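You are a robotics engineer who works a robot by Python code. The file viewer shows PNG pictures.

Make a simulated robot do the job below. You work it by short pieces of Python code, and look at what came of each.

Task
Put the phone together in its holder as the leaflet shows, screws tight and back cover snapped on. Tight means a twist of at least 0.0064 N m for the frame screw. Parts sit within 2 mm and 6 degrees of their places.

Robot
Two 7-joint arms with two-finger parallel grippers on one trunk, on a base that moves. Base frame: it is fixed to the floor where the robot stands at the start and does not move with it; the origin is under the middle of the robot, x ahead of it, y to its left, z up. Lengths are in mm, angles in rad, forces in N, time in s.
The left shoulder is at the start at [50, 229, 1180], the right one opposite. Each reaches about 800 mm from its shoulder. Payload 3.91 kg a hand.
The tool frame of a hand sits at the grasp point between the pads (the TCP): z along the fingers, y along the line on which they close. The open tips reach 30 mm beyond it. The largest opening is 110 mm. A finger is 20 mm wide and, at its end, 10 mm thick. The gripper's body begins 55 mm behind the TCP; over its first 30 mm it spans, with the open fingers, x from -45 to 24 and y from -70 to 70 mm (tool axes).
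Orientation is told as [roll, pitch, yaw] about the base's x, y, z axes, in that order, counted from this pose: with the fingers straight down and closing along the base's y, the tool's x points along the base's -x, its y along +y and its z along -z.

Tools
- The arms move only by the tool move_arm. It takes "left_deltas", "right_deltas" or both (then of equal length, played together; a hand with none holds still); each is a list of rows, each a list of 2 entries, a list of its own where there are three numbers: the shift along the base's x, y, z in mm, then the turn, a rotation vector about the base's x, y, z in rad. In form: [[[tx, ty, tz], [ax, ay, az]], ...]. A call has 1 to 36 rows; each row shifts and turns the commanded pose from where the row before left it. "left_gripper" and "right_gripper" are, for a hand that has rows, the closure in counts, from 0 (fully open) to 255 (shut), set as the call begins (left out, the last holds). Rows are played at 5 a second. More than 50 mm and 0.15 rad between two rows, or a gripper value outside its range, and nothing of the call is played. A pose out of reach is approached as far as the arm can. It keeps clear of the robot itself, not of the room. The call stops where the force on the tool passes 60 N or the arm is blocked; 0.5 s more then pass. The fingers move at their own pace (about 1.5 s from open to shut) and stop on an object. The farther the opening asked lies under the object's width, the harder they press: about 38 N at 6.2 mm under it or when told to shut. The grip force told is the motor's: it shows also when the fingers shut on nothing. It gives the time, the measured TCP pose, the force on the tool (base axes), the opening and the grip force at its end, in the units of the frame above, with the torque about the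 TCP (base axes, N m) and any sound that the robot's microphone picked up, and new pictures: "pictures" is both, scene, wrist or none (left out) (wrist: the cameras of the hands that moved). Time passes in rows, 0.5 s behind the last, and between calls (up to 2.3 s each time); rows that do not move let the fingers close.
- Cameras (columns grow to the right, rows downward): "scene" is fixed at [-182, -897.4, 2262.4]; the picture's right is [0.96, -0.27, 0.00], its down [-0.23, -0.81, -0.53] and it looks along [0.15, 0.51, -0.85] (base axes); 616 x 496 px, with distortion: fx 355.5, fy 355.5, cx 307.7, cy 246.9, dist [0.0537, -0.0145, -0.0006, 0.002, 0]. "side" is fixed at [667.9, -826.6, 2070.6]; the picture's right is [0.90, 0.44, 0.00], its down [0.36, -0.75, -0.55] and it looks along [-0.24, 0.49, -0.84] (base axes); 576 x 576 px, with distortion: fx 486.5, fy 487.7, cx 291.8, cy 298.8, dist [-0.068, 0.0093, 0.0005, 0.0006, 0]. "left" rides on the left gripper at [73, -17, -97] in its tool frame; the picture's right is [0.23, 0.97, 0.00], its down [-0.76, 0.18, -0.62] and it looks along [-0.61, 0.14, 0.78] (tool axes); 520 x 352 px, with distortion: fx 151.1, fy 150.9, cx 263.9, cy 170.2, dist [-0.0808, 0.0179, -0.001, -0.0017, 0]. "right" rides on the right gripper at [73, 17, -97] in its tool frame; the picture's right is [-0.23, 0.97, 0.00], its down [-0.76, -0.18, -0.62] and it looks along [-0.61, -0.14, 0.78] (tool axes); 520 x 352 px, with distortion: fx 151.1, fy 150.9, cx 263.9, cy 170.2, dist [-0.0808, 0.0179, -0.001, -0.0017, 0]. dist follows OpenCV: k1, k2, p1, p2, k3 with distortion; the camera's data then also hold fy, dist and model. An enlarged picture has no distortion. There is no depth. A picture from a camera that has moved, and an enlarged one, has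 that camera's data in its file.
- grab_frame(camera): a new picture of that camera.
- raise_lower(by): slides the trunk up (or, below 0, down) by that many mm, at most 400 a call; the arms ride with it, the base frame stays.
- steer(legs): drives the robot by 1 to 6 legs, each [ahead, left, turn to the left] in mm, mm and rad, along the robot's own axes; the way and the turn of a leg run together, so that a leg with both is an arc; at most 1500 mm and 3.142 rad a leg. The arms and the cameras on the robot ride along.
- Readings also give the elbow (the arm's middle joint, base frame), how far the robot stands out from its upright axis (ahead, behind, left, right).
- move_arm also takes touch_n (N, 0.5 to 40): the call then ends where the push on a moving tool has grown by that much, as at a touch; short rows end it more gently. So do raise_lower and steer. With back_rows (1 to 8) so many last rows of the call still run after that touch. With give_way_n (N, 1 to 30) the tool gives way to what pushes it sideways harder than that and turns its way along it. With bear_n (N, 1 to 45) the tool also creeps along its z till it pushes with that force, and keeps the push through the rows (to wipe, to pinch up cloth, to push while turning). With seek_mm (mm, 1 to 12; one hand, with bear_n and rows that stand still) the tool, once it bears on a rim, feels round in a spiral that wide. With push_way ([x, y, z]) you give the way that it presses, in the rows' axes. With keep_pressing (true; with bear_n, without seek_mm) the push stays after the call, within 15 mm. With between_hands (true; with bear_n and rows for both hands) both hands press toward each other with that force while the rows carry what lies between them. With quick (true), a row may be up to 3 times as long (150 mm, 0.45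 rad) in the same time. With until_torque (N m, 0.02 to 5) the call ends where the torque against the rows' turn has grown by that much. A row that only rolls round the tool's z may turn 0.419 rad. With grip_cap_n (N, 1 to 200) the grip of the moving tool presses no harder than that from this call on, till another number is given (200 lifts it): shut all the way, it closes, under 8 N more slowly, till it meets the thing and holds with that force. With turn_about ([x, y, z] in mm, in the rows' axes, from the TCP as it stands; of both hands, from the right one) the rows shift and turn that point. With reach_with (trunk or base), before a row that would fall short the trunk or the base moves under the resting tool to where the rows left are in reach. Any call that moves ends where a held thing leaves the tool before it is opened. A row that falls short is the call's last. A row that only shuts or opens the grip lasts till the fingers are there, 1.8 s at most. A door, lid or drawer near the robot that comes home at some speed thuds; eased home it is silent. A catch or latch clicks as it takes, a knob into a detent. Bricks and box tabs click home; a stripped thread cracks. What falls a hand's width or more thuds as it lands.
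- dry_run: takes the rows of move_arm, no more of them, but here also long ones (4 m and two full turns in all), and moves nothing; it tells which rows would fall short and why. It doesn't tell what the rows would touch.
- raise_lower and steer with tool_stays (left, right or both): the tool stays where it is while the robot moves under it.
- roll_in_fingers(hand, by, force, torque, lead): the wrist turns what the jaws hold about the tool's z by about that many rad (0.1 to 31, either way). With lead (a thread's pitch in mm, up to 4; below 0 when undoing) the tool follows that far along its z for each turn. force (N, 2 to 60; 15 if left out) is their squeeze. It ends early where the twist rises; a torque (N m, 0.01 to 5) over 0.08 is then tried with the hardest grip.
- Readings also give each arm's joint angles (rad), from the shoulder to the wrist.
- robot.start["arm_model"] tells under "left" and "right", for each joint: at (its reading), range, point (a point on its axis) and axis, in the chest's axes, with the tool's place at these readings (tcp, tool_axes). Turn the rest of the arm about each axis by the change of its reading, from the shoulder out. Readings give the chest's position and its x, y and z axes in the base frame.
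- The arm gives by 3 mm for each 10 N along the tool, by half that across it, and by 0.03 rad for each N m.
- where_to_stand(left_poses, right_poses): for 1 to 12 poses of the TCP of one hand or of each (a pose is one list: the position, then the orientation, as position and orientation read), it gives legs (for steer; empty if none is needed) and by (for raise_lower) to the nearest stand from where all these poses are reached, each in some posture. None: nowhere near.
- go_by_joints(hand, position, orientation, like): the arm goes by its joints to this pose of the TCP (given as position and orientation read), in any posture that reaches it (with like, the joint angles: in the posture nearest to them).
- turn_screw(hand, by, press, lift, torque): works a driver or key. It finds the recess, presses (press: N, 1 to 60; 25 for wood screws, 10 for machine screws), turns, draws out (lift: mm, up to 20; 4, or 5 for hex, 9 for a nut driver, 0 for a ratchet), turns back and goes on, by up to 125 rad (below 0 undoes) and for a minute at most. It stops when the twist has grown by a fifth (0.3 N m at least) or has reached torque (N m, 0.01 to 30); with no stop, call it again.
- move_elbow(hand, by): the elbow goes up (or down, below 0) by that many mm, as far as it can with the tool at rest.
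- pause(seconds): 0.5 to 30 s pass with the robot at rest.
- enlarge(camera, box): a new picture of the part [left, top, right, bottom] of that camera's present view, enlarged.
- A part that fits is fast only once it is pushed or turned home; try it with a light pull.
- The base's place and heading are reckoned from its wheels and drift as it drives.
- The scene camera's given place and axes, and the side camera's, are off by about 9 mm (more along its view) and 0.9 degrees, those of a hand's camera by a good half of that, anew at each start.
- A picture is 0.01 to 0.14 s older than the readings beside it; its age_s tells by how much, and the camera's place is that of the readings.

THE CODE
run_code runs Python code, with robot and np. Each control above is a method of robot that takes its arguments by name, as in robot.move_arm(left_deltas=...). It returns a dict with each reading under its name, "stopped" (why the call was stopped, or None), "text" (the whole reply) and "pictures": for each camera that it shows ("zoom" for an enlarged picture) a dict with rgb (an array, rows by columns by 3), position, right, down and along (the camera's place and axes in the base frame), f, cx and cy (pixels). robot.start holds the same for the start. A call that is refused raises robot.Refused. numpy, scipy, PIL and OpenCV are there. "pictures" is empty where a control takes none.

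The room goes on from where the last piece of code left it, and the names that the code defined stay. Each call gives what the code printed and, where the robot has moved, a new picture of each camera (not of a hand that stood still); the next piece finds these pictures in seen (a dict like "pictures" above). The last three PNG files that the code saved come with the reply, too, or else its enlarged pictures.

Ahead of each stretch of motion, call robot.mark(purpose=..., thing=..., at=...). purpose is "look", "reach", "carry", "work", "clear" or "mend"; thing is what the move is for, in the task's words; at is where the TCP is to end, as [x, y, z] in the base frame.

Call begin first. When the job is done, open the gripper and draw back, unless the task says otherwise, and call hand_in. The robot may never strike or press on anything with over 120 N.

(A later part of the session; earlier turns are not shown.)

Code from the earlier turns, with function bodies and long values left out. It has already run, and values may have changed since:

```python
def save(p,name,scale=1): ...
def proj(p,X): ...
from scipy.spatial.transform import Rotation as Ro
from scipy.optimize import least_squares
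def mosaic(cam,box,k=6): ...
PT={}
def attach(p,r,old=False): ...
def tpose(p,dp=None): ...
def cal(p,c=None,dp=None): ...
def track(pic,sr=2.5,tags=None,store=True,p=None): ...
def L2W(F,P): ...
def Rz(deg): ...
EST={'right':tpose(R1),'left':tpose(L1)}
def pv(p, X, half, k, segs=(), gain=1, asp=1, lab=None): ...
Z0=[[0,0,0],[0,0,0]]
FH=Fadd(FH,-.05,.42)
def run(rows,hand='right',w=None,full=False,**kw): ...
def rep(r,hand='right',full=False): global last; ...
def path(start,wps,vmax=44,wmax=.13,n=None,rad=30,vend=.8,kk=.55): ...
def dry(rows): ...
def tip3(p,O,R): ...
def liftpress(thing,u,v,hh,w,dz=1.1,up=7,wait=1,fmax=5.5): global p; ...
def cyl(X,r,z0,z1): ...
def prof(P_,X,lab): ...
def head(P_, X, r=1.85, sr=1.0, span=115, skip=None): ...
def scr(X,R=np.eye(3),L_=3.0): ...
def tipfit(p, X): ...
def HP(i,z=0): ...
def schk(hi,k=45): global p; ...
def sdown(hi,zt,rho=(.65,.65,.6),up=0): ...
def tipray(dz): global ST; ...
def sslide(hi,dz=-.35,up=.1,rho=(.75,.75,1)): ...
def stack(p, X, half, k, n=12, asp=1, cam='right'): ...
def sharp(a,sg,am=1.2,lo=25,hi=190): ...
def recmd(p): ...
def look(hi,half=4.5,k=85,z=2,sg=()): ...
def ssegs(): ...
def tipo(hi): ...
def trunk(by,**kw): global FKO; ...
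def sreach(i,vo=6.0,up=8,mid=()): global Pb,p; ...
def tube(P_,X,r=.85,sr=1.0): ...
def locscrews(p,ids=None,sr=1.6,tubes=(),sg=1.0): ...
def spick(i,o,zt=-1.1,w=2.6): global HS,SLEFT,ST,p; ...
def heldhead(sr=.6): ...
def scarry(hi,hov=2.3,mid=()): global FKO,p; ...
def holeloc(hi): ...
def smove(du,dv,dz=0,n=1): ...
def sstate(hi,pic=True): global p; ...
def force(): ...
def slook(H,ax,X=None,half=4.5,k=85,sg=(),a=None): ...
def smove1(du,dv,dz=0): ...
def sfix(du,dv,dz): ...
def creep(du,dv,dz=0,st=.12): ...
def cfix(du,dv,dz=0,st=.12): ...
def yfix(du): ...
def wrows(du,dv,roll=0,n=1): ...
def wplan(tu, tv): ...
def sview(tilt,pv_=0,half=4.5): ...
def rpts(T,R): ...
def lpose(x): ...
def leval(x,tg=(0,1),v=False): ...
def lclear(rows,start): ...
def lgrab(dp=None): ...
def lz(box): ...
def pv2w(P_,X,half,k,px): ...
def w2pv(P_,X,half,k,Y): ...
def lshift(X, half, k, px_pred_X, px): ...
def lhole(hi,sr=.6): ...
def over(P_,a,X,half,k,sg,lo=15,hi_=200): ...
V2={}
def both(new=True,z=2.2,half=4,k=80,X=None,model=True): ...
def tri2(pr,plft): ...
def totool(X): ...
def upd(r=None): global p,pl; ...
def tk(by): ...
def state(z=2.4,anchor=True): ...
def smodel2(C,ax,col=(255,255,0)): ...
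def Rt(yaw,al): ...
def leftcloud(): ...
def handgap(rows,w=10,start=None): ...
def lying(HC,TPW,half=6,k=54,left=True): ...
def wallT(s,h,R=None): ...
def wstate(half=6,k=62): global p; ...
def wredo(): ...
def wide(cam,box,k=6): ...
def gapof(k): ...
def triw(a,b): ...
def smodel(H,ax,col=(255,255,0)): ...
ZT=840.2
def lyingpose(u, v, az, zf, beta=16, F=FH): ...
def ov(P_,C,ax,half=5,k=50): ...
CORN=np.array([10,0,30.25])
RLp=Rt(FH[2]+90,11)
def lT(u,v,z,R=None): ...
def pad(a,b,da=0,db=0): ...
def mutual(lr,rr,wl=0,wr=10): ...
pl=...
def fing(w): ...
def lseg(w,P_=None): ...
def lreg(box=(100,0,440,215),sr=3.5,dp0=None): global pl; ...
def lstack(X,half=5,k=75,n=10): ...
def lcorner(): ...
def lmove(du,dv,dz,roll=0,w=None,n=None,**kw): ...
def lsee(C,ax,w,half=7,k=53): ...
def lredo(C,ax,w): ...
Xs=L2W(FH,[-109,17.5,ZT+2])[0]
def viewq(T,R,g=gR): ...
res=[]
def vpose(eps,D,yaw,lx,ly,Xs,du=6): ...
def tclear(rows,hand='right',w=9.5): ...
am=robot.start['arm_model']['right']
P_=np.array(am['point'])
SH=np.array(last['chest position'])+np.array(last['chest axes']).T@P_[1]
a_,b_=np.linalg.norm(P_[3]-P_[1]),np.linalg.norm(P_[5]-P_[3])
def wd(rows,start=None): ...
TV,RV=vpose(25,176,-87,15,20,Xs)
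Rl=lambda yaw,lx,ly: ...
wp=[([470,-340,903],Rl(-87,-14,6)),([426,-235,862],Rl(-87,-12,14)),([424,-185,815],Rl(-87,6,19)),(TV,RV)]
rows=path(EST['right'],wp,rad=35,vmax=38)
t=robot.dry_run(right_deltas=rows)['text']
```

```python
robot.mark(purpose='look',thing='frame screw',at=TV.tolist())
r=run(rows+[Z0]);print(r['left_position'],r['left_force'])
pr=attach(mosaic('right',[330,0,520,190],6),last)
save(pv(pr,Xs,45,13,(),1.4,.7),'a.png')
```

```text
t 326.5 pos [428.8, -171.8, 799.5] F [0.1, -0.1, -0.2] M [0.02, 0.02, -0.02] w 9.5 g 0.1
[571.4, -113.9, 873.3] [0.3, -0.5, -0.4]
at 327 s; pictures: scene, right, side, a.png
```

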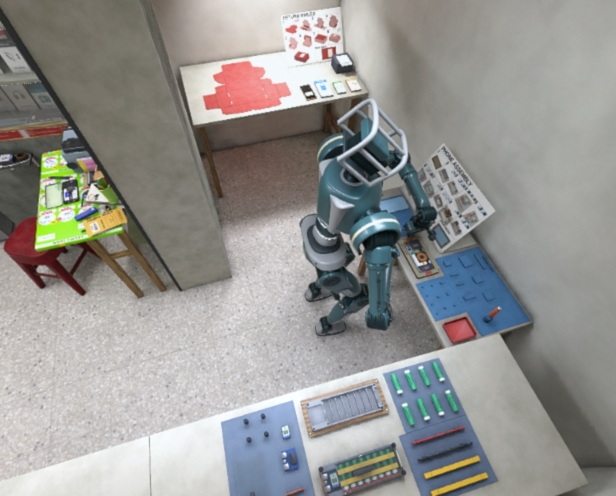

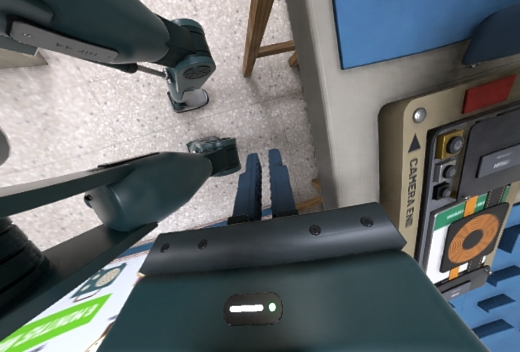

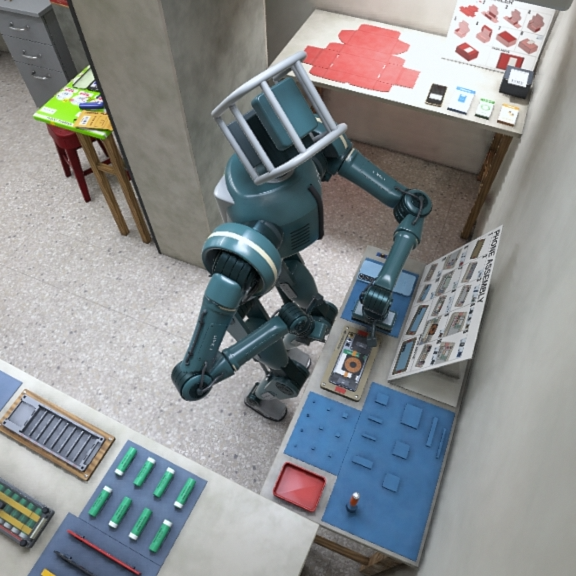

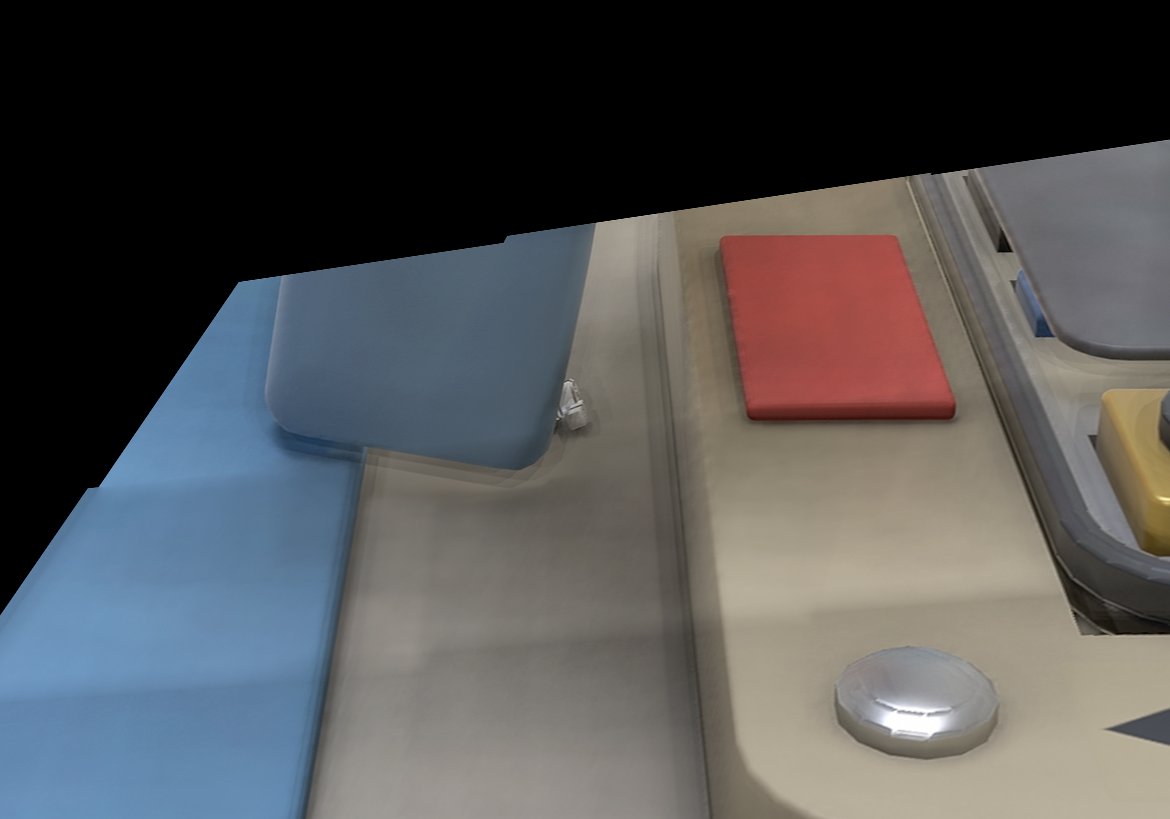

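```python
def rstack(P_,X,half,k,n=8):
    g=robot.grab_frame(camera='right')['pictures']['right'];g=dict(g,cam='right',Tp=P_['Tp'],TR=P_['TR'],dp=P_['dp']);u,v=proj(cal(g),X)[0];acc=[]
    for i in range(n):
        w=int(np.random.choice([65,78,87]));h=int(w*352/520);x0=int(np.clip(u-w/2+np.random.randint(-3,4),0,520-w));y0=int(np.clip(v-h/2+np.random.randint(-2,3),0,352-h))
        z=robot.enlarge(camera='right',box=[x0,y0,x0+w,y0+h])['pictures']['zoom'];acc.append(pv(dict(z,cam='right',Tp=P_['Tp'],TR=P_['TR'],dp=P_['dp']),X,half,k).astype(np.float32))
    return np.mean(acc,0)
o=track('Rx',sr=3.5,store=False,p=pr);print(len(o),list(o))
lreg();lcorner()
Xv=L2W(FH,[-111,17.5,ZT+2])[0]
a=rstack(pr,Xv,7,53)
def lface(P_=None):
    T_,R_=tpose(P_ or pl);return [(T_+np.array([[10,y,20],[10,y,30.25],[0,y,30.25]])@R_.T,(255,128,0)) for y in (0,)]
C2,A2=lyingpose(-110.4,17.3,180,ZT,beta=17)
save(over(pr,a,Xv,7,53,smodel2(C2,A2)+lface(),12,170),'a.png')
```

```text
13 ['hold_3', 'hold_5', 'hold_8', 'hold_9', 'hold_20', 'hold_22', 'hold_23', 'hold_24', 'hold_25', 'hold_26', 'hold_27', 'hold_29', 'hold_31']
left n 30 med 0.16 dp [ 0.01  0.9  -0.74] [ 0.02 -0.01 -0.1 ] TCP [ 571.88 -113.17  872.36]
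corner u,v,z [-112.64   17.53    0.56]
at 327 s; pictures: a.png
```

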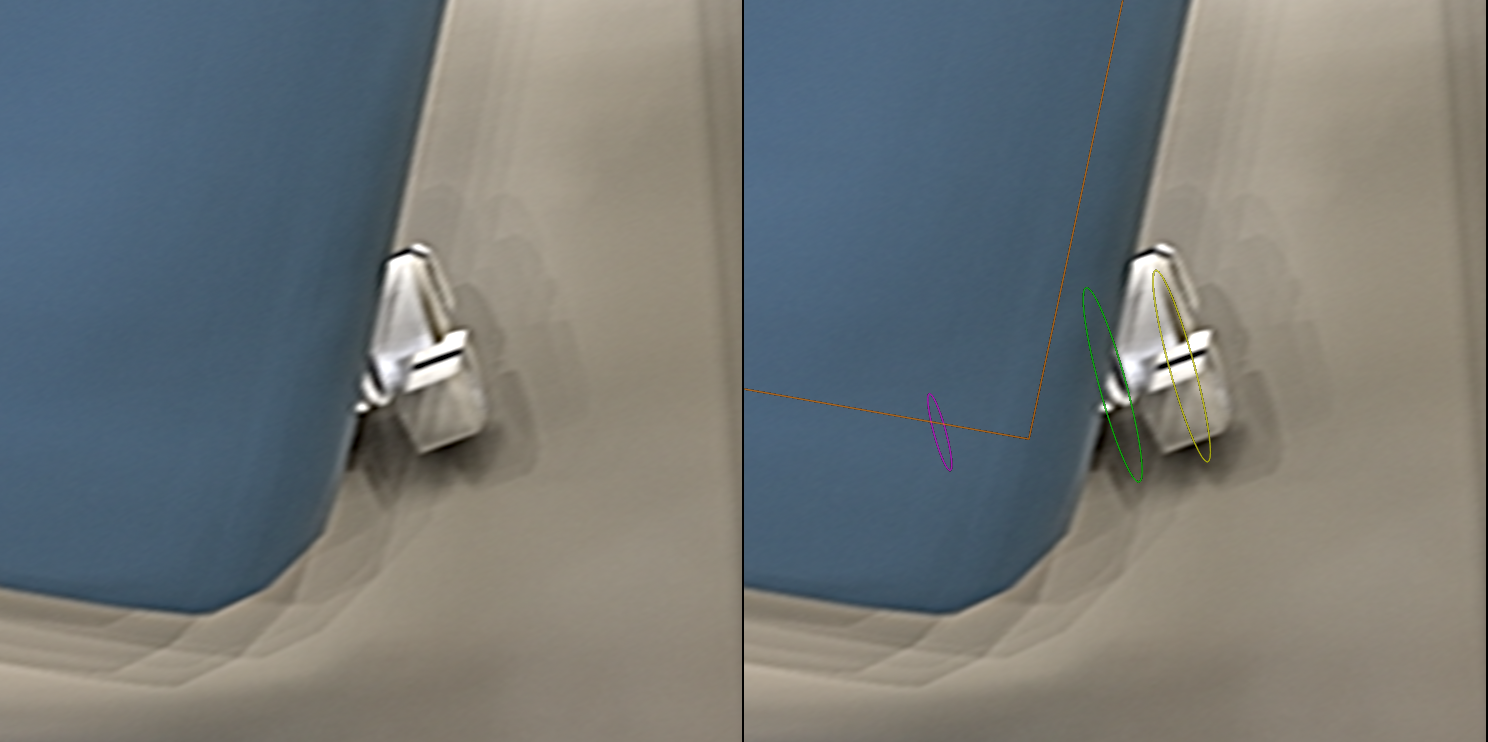

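```python
RDP=[np.zeros(6)]
def rreg(box=(330,0,520,260),sr=3.5):
    global pr
    q=attach(mosaic('right',list(box),6),last);q['dp']=RDP[0].copy()
    for it,s in enumerate((sr,1.2)):
        o=track('Rx',sr=s,store=False,p=q);ks=list(o)
        if len(ks)<4: print('few marks',len(ks));break
        X=np.array([PT[k] for k in ks]);uv=np.array([o[k] for k in ks])
        def f(d): e=(proj(cal(q,None,d),X)-uv).ravel()/2;return np.r_[e/np.sqrt(np.sqrt(1+(e/.7)**2))/.7,d/np.array([2,2,2,.008,.008,.008])]
        q['dp']=least_squares(f,q['dp'],x_scale=[1,1,1,.005,.005,.005]).x;res=np.linalg.norm(proj(cal(q),X)-uv,axis=1)
    RDP[0]=q['dp'].copy();pr=q
    if len(ks)>=4: print('right n',len(ks),'med %.2f'%np.median(res),'dp',q['dp'][:3],np.degrees(q['dp'][3:]),'TCP',tpose(q)[0])
    return q
rreg()
a=rstack(pr,Xv,7,53)
C2,A2=lyingpose(-110.3,17.3,180,ZT,beta=20)
def lout(P_=None):
    T_,R_=tpose(P_ or pl);return [(T_+np.array([[10,y,18],[10,y,29.8],[0,y,29.8]])@R_.T,c) for y,c in ((0,(255,128,0)),(6,(255,0,0)))]
save(over(pr,a,Xv,7,53,smodel2(C2,A2)+lout(),12,170),'a.png')
T_,R_=tpose(pl);print(R_.T@(C2-T_))
```

```text
right n 21 med 0.31 dp [ 0.05 -0.16 -0.85] [ 0.16 -0.36  0.11] TCP [ 428.64 -172.43  798.72]
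[12.02  0.23 28.37]
at 327 s; pictures: a.png
```

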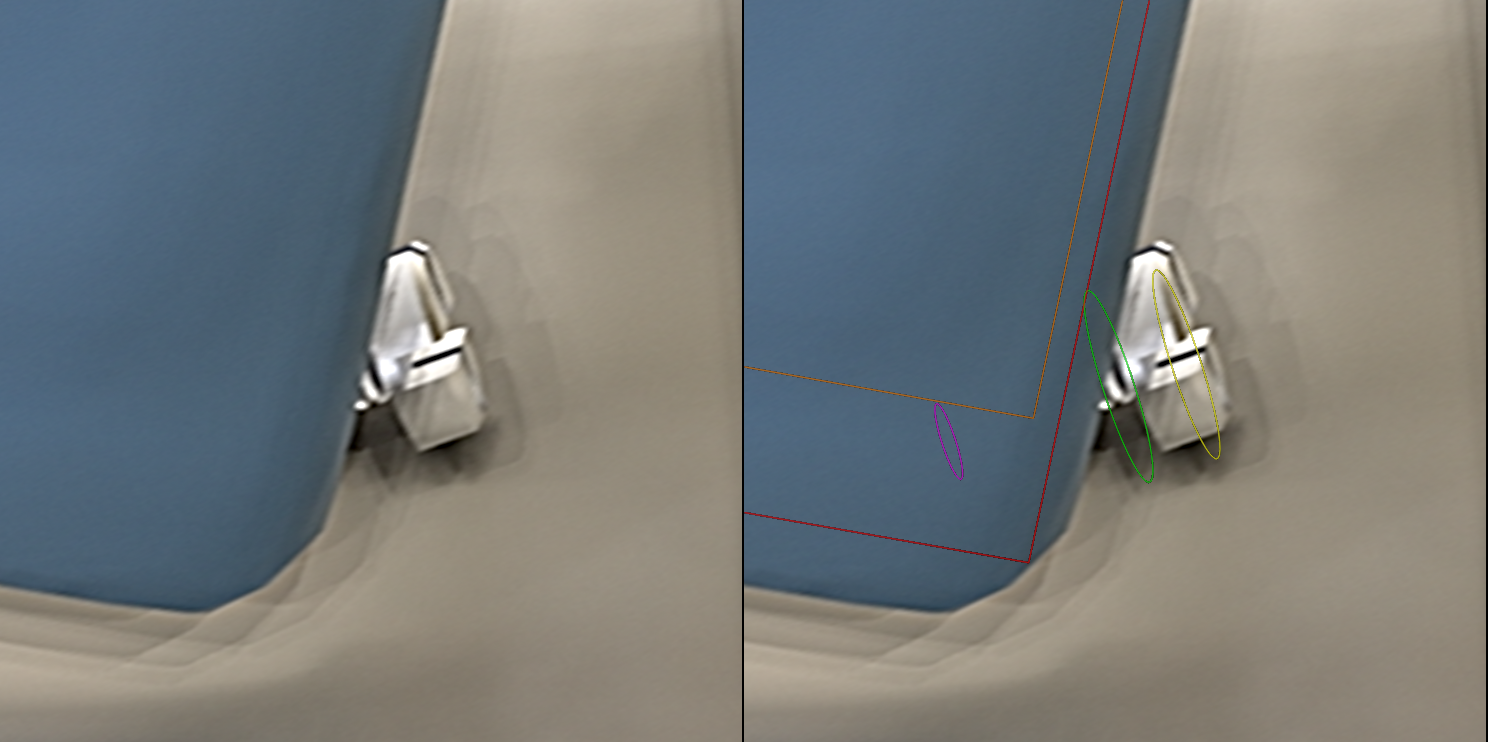

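```python
robot.mark(purpose='reach',thing='frame screw',at=lT(-110.7,17.6,0.7).tolist())
r=lmove(1.9,0,.15,n=2)
def both2(C,ax,half=7,k=53):
    lreg();lcorner();rreg();X=C+1.5*ax
    V2.update(ra=rstack(pr,X,half,k,6),la=lstack(X,half,k,6),X=X,half=half,k=k);redo2(C,ax)
def redo2(C,ax,w=1.9):
    X,half,k=V2['X'],V2['half'],V2['k']
    save(np.vstack([over(pr,V2['ra'],X,half,k,smodel2(C,ax)+lout(),12,170),over(pl,V2['la'],X,half,k,smodel2(C,ax)+lseg(w),12,170)]),'a.png');T_,R_=tpose(pl);print('head in left tool',R_.T@(C-T_),'axis',R_.T@ax)
C2,A2=lyingpose(-109.3,17.6,180,ZT,beta=0)
both2(C2,A2)
```

```text
t 327.2 pos [574.2, -116.8, 873.3] F [-0.9, 0.0, 0.8] M [0.03, -0.01, 0.01] w 1.9 g 0.2
left n 30 med 0.16 dp [-0.14  1.17 -0.85] [-0.03  0.02 -0.08] TCP [ 573.01 -115.01  872.28]
corner u,v,z [-110.75   18.58    0.48]
right n 21 med 0.29 dp [ 0.08 -0.19 -0.93] [ 0.18 -0.37  0.11] TCP [ 428.67 -172.5   798.74]
head in left tool [11.15  0.97 28.58] axis [-0.98 -0.    0.19]
at 330 s; pictures: scene, side, a.png
```

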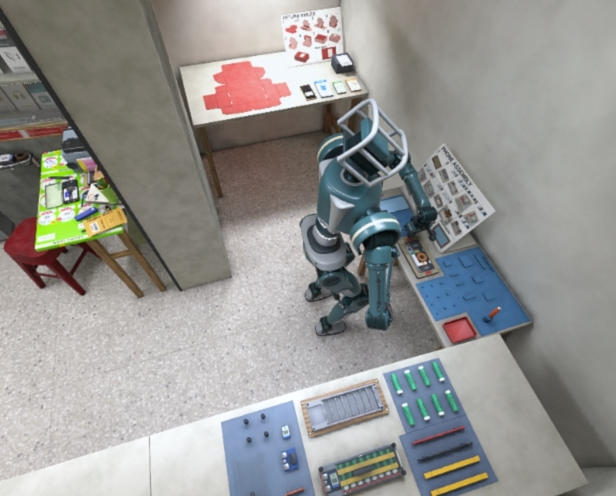

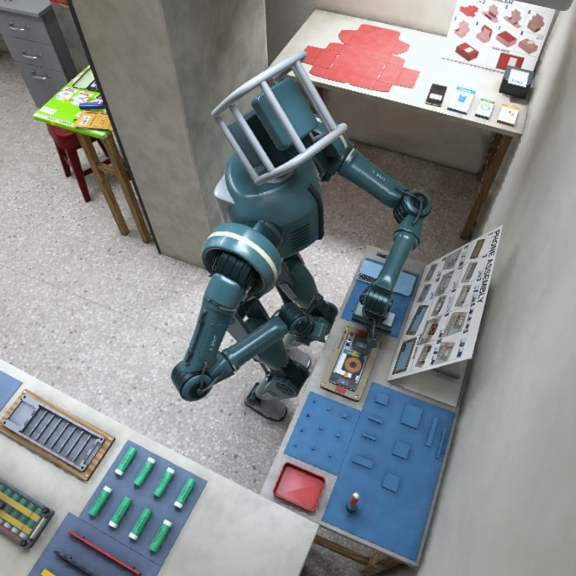

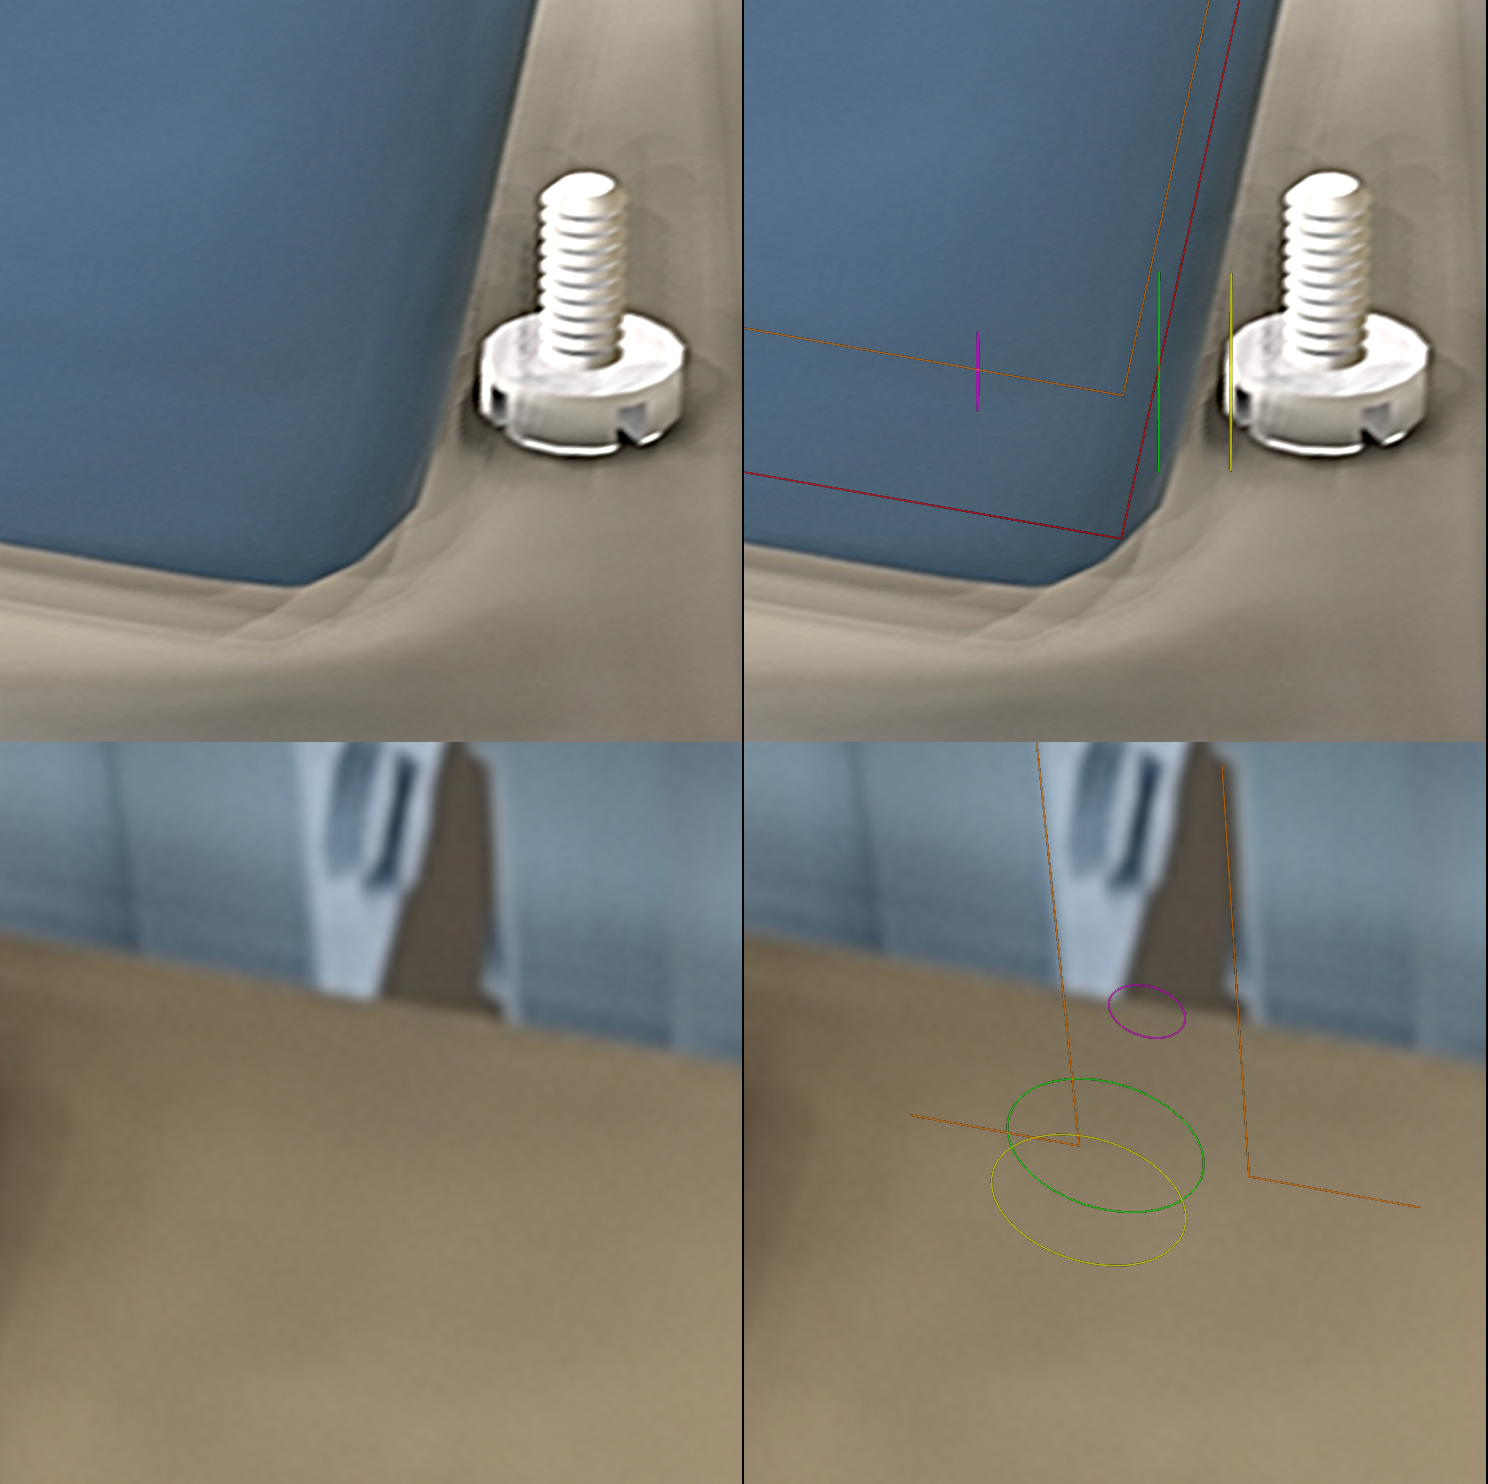

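```python
def standing(u,v,zf,F=FH): return L2W(F,[u,v,zf+.68])[0],np.array([0,0,1.])
r=robot.pause(seconds=.5);rep(r,'left')
C2,A2=standing(-106.8,17.6,ZT)
rreg();lreg();lcorner();Xv=C2+[0,0,1.5];a=rstack(pr,Xv,7,53)
wall=[(L2W(FH,[[-103,v,ZT],[-103,v+30,ZT]]),(0,255,255)) for v in (0,)]+[(L2W(FH,[[-103,-10,ZT+16],[-103,10,ZT+16]]),(0,128,255))]
save(over(pr,a,Xv,7,53,smodel2(C2,A2)+lout()+wall,12,220),'a.png')
```

```text
t 330.0 pos [574.2, -116.8, 873.4] F [-0.15, 0.12, 0.36] M [-0.01, -0.03, -0.04] w 1.9 g 0.1
right n 21 med 0.28 dp [ 0.08 -0.2  -0.89] [ 0.17 -0.37  0.11] TCP [ 428.67 -172.5   798.73]
left n 30 med 0.17 dp [-0.14  1.11 -0.9 ] [-0.04  0.01 -0.08] TCP [ 573.01 -115.02  872.28]
corner u,v,z [-110.73   18.58    0.48]
at 330 s; pictures: scene, side, a.png
```

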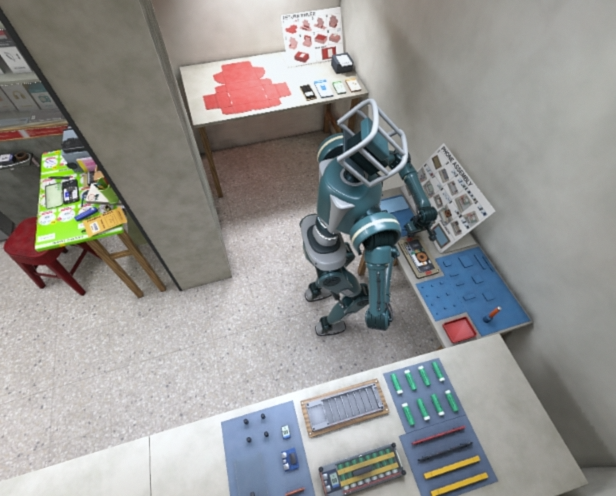

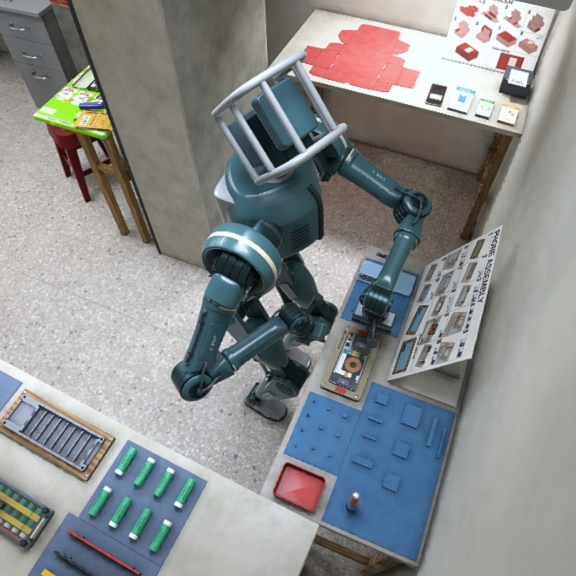

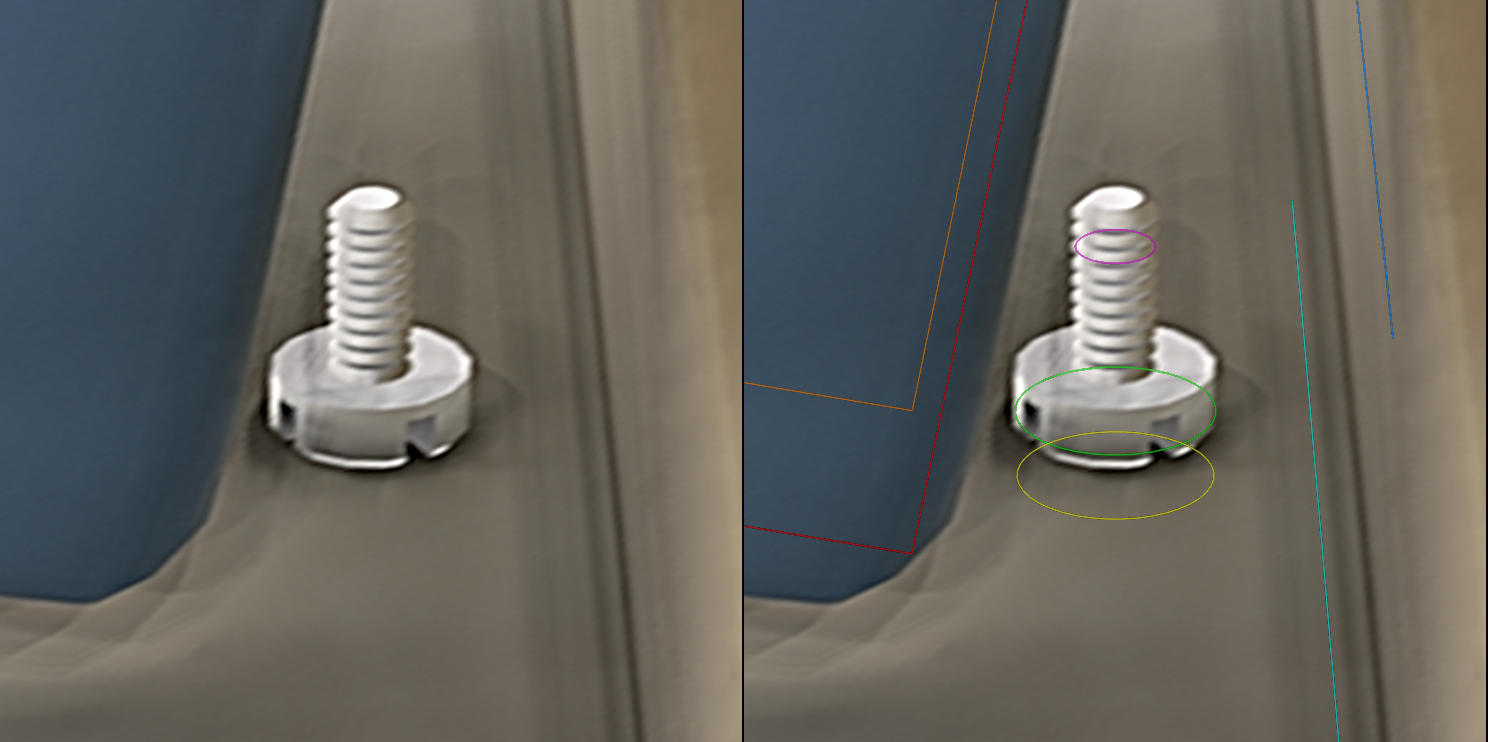

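```python
C2,A2=standing(-106.85,18.55,ZT)
for s in (11,-11): print(s,np.degrees(Ro.from_matrix(Rt(92.7,s)@RLp.T).magnitude()))
sg=1 if Ro.from_matrix(Rt(92.7,11)@RLp.T).magnitude()<.02 else -1
RL2=Rt(92.7,1.5*sg);T_,R_=tpose(pl);Tt=lT(-106.3,18.55,2.9,RL2)
robot.mark(purpose='reach',thing='frame screw',at=Tt.tolist())
def lrows(fs,u,v,z,R):
    T0,R0=tpose(pl);c0=T0+R0@CORN;c1=L2W(FH,[u,v,ZT+z])[0];a=Ro.from_matrix(R@R0.T).as_rotvec();o=[];Tp,fp=T0,0
    for f in fs:
        Rf=Ro.from_rotvec(a*f).as_matrix()@R0;Tf=c0+(c1-c0)*f-Rf@CORN;o.append([(Tf-Tp).tolist(),(a*(f-fp)).tolist()]);Tp,fp=Tf,f
    EST['left']=(T0,R0);return o
rows=lrows([.2,.5,.8,1],-106.3,18.55,2.9,RL2);print(np.round([x[0] for x in rows],2))
r=run([Z0]+rows+[Z0],hand='left',w=7)
both2(C2,A2)
```

```text
11 0.01977556848329497
-11 22.000008778553795
[[0.   0.16 0.33]
 [0.01 0.23 0.43]
 [0.01 0.22 0.36]
 [0.01 0.13 0.19]]
t 331.6 pos [571.7, -114.1, 874.3] F [0.1, 0.6, 0.5] M [0.02, -0.02, 0.01] w 6.1 g 0.0
left n 37 med 0.18 dp [-0.24  0.98 -0.34] [-0.02 -0.09 -0.06] TCP [ 572.04 -114.18  874.34]
corner u,v,z [-106.45   17.45    3.63]
right n 21 med 0.26 dp [ 0.02 -0.15 -0.82] [ 0.17 -0.32  0.11] TCP [ 428.61 -172.46  798.8 ]
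head in left tool [ 9.67 -1.11 33.21] axis [-0.03  0.   -1.  ]
at 332 s; pictures: scene, left, side, a.png
```

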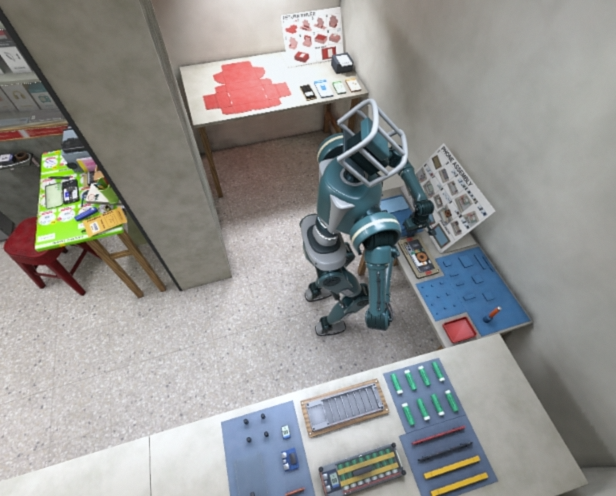

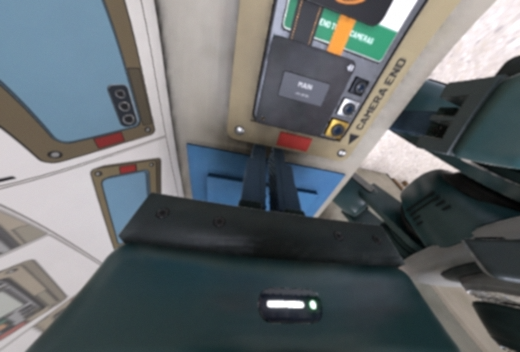

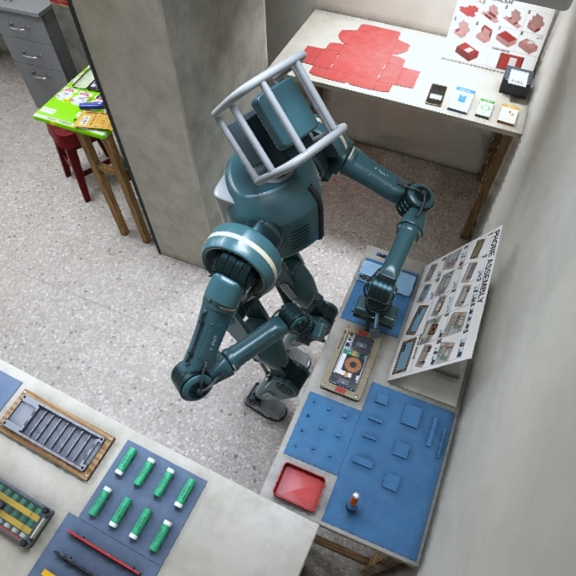

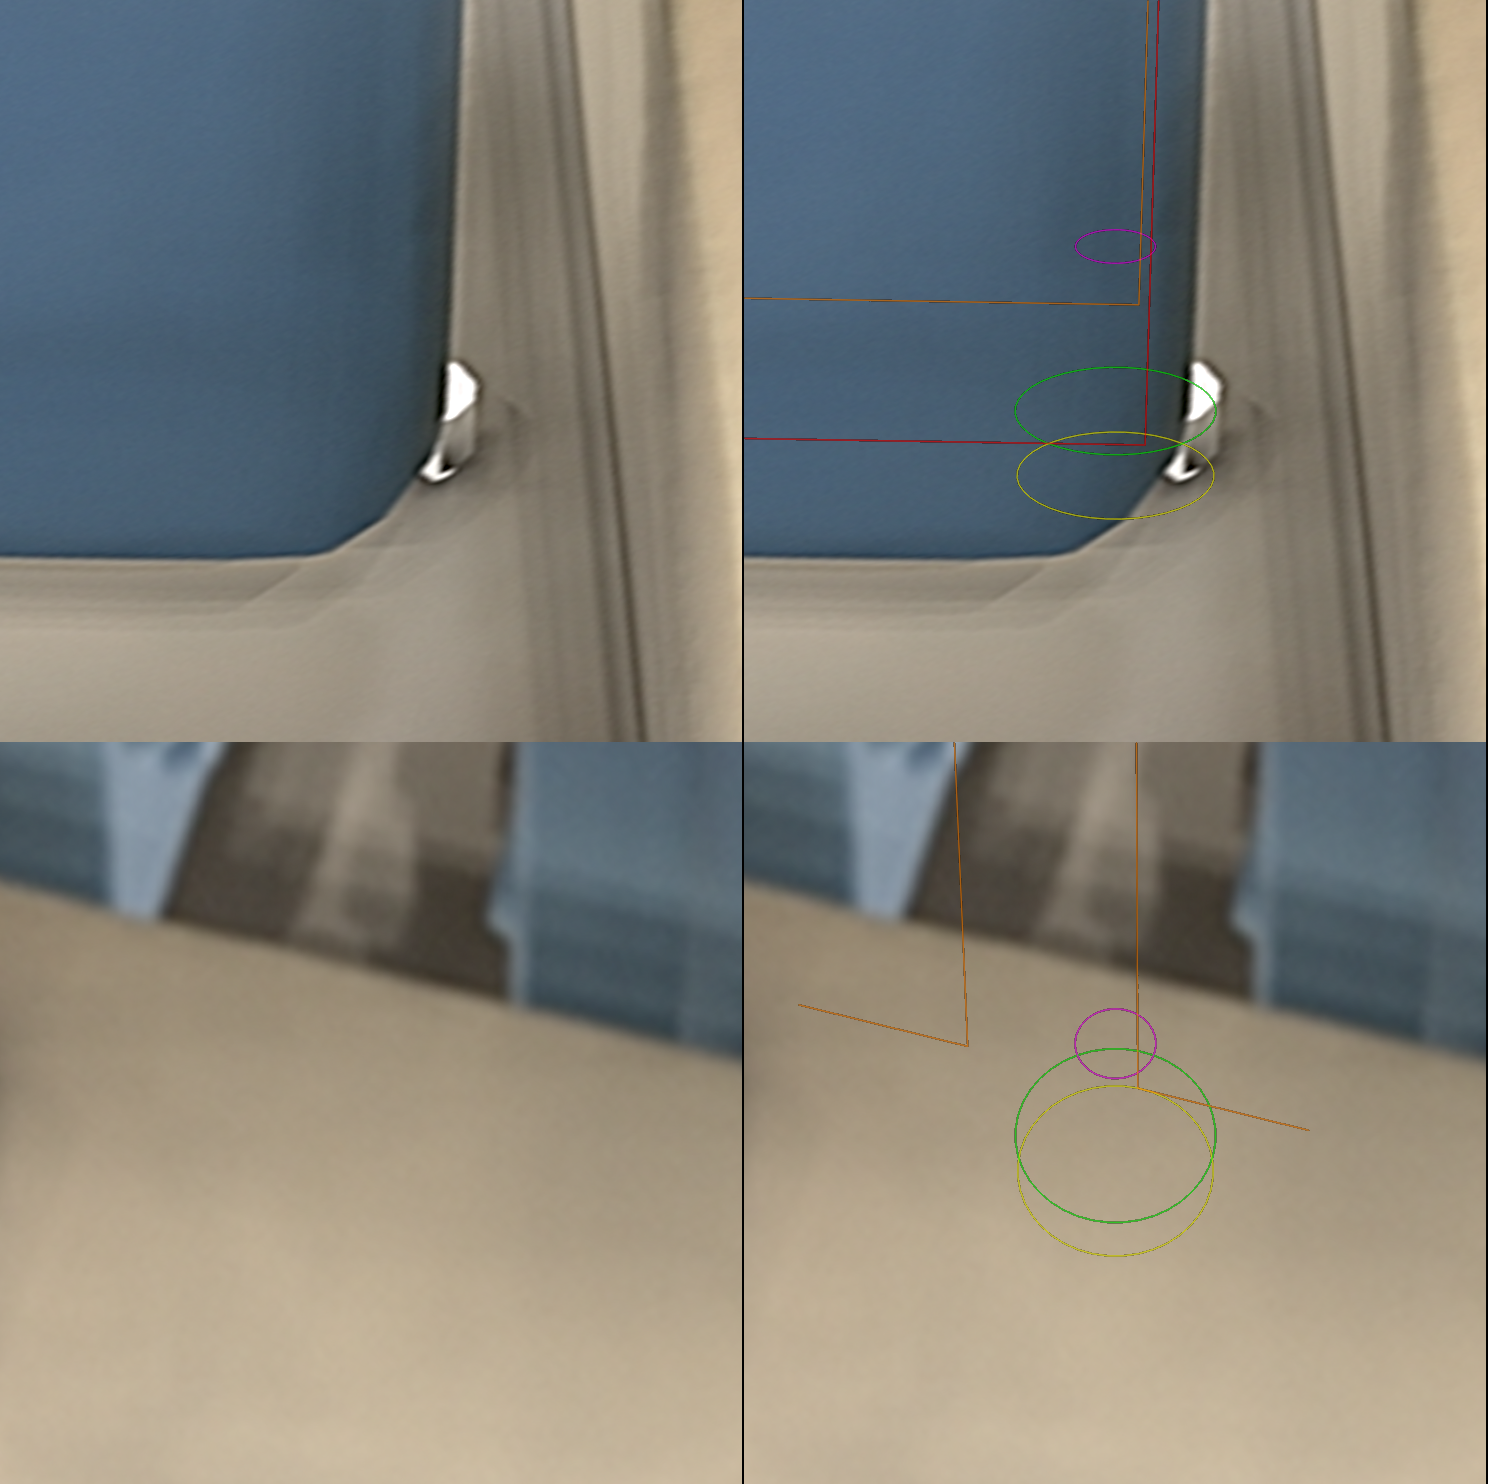

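```python
r=lmove(.8,1.0,-1.3,n=1)
both2(C2,A2)
```

```text
t 332.4 pos [572.6, -116.6, 873.4] F [0.2, 0.5, -0.1] M [0.02, 0.03, 0.0] w 6.1 g 0.0
left n 35 med 0.17 dp [-0.05  0.77 -0.54] [ 0.   -0.02 -0.05] TCP [ 573.19 -115.38  872.89]
corner u,v,z [-105.21   18.52    2.18]
right n 21 med 0.28 dp [ 0.05 -0.18 -0.83] [ 0.17 -0.33  0.11] TCP [ 428.64 -172.49  798.79]
head in left tool [ 8.4  -0.03 31.79] axis [-0.03  0.   -1.  ]
at 332 s; pictures: scene, side, a.png
```

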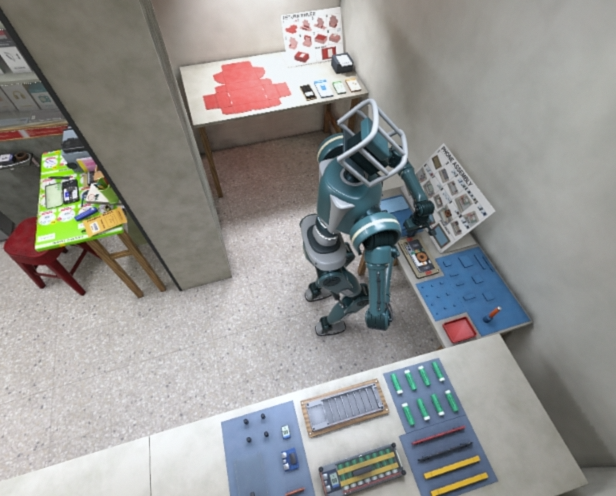

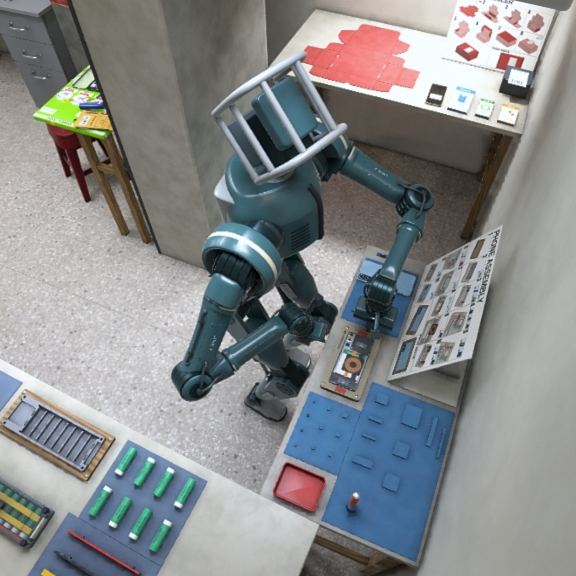

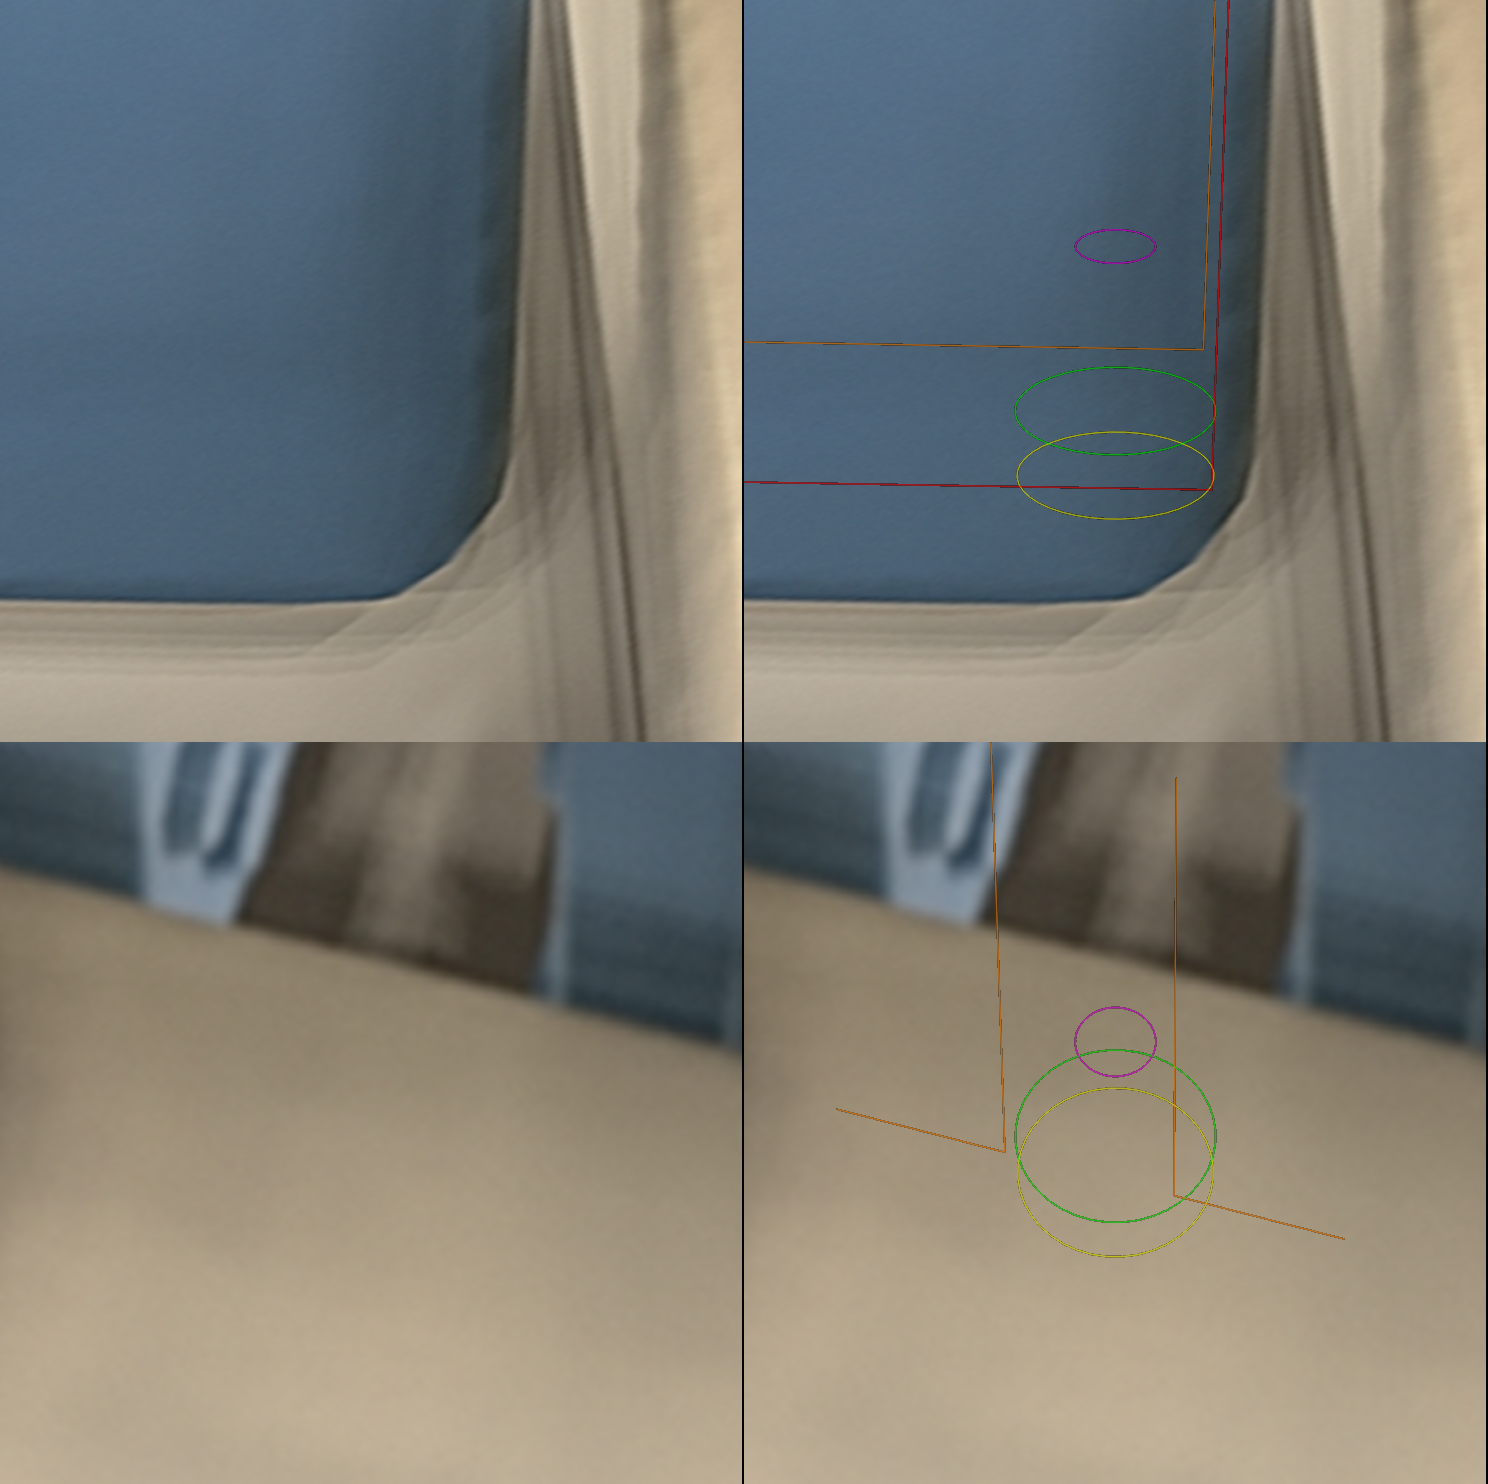

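```python
r=robot.move_arm(left_deltas=[Z0]*7,left_gripper=255,grip_cap_n=15);rep(r,'left')
r=robot.pause(seconds=.5);rep(r,'left')
lreg();lcorner()
```

```text
t 334.2 pos [572.6, -116.6, 873.4] F [0.1, 0.06, -0.08] M [-0.01, 0.02, -0.01] w 0.7 g 16.8
t 334.7 pos [572.6, -116.6, 873.4] F [0.22, 0.07, 0.23] M [0.05, 0.02, -0.03] w 0.7 g 16.8
left n 35 med 0.17 dp [-0.05  0.84 -0.47] [ 0.   -0.02 -0.05] TCP [ 573.14 -115.31  872.96]
corner u,v,z [-105.28   18.48    2.25]
at 335 s; pictures: scene, left, side, 9984_zoom.png, 9985_zoom.png, 9986_zoom.png
```

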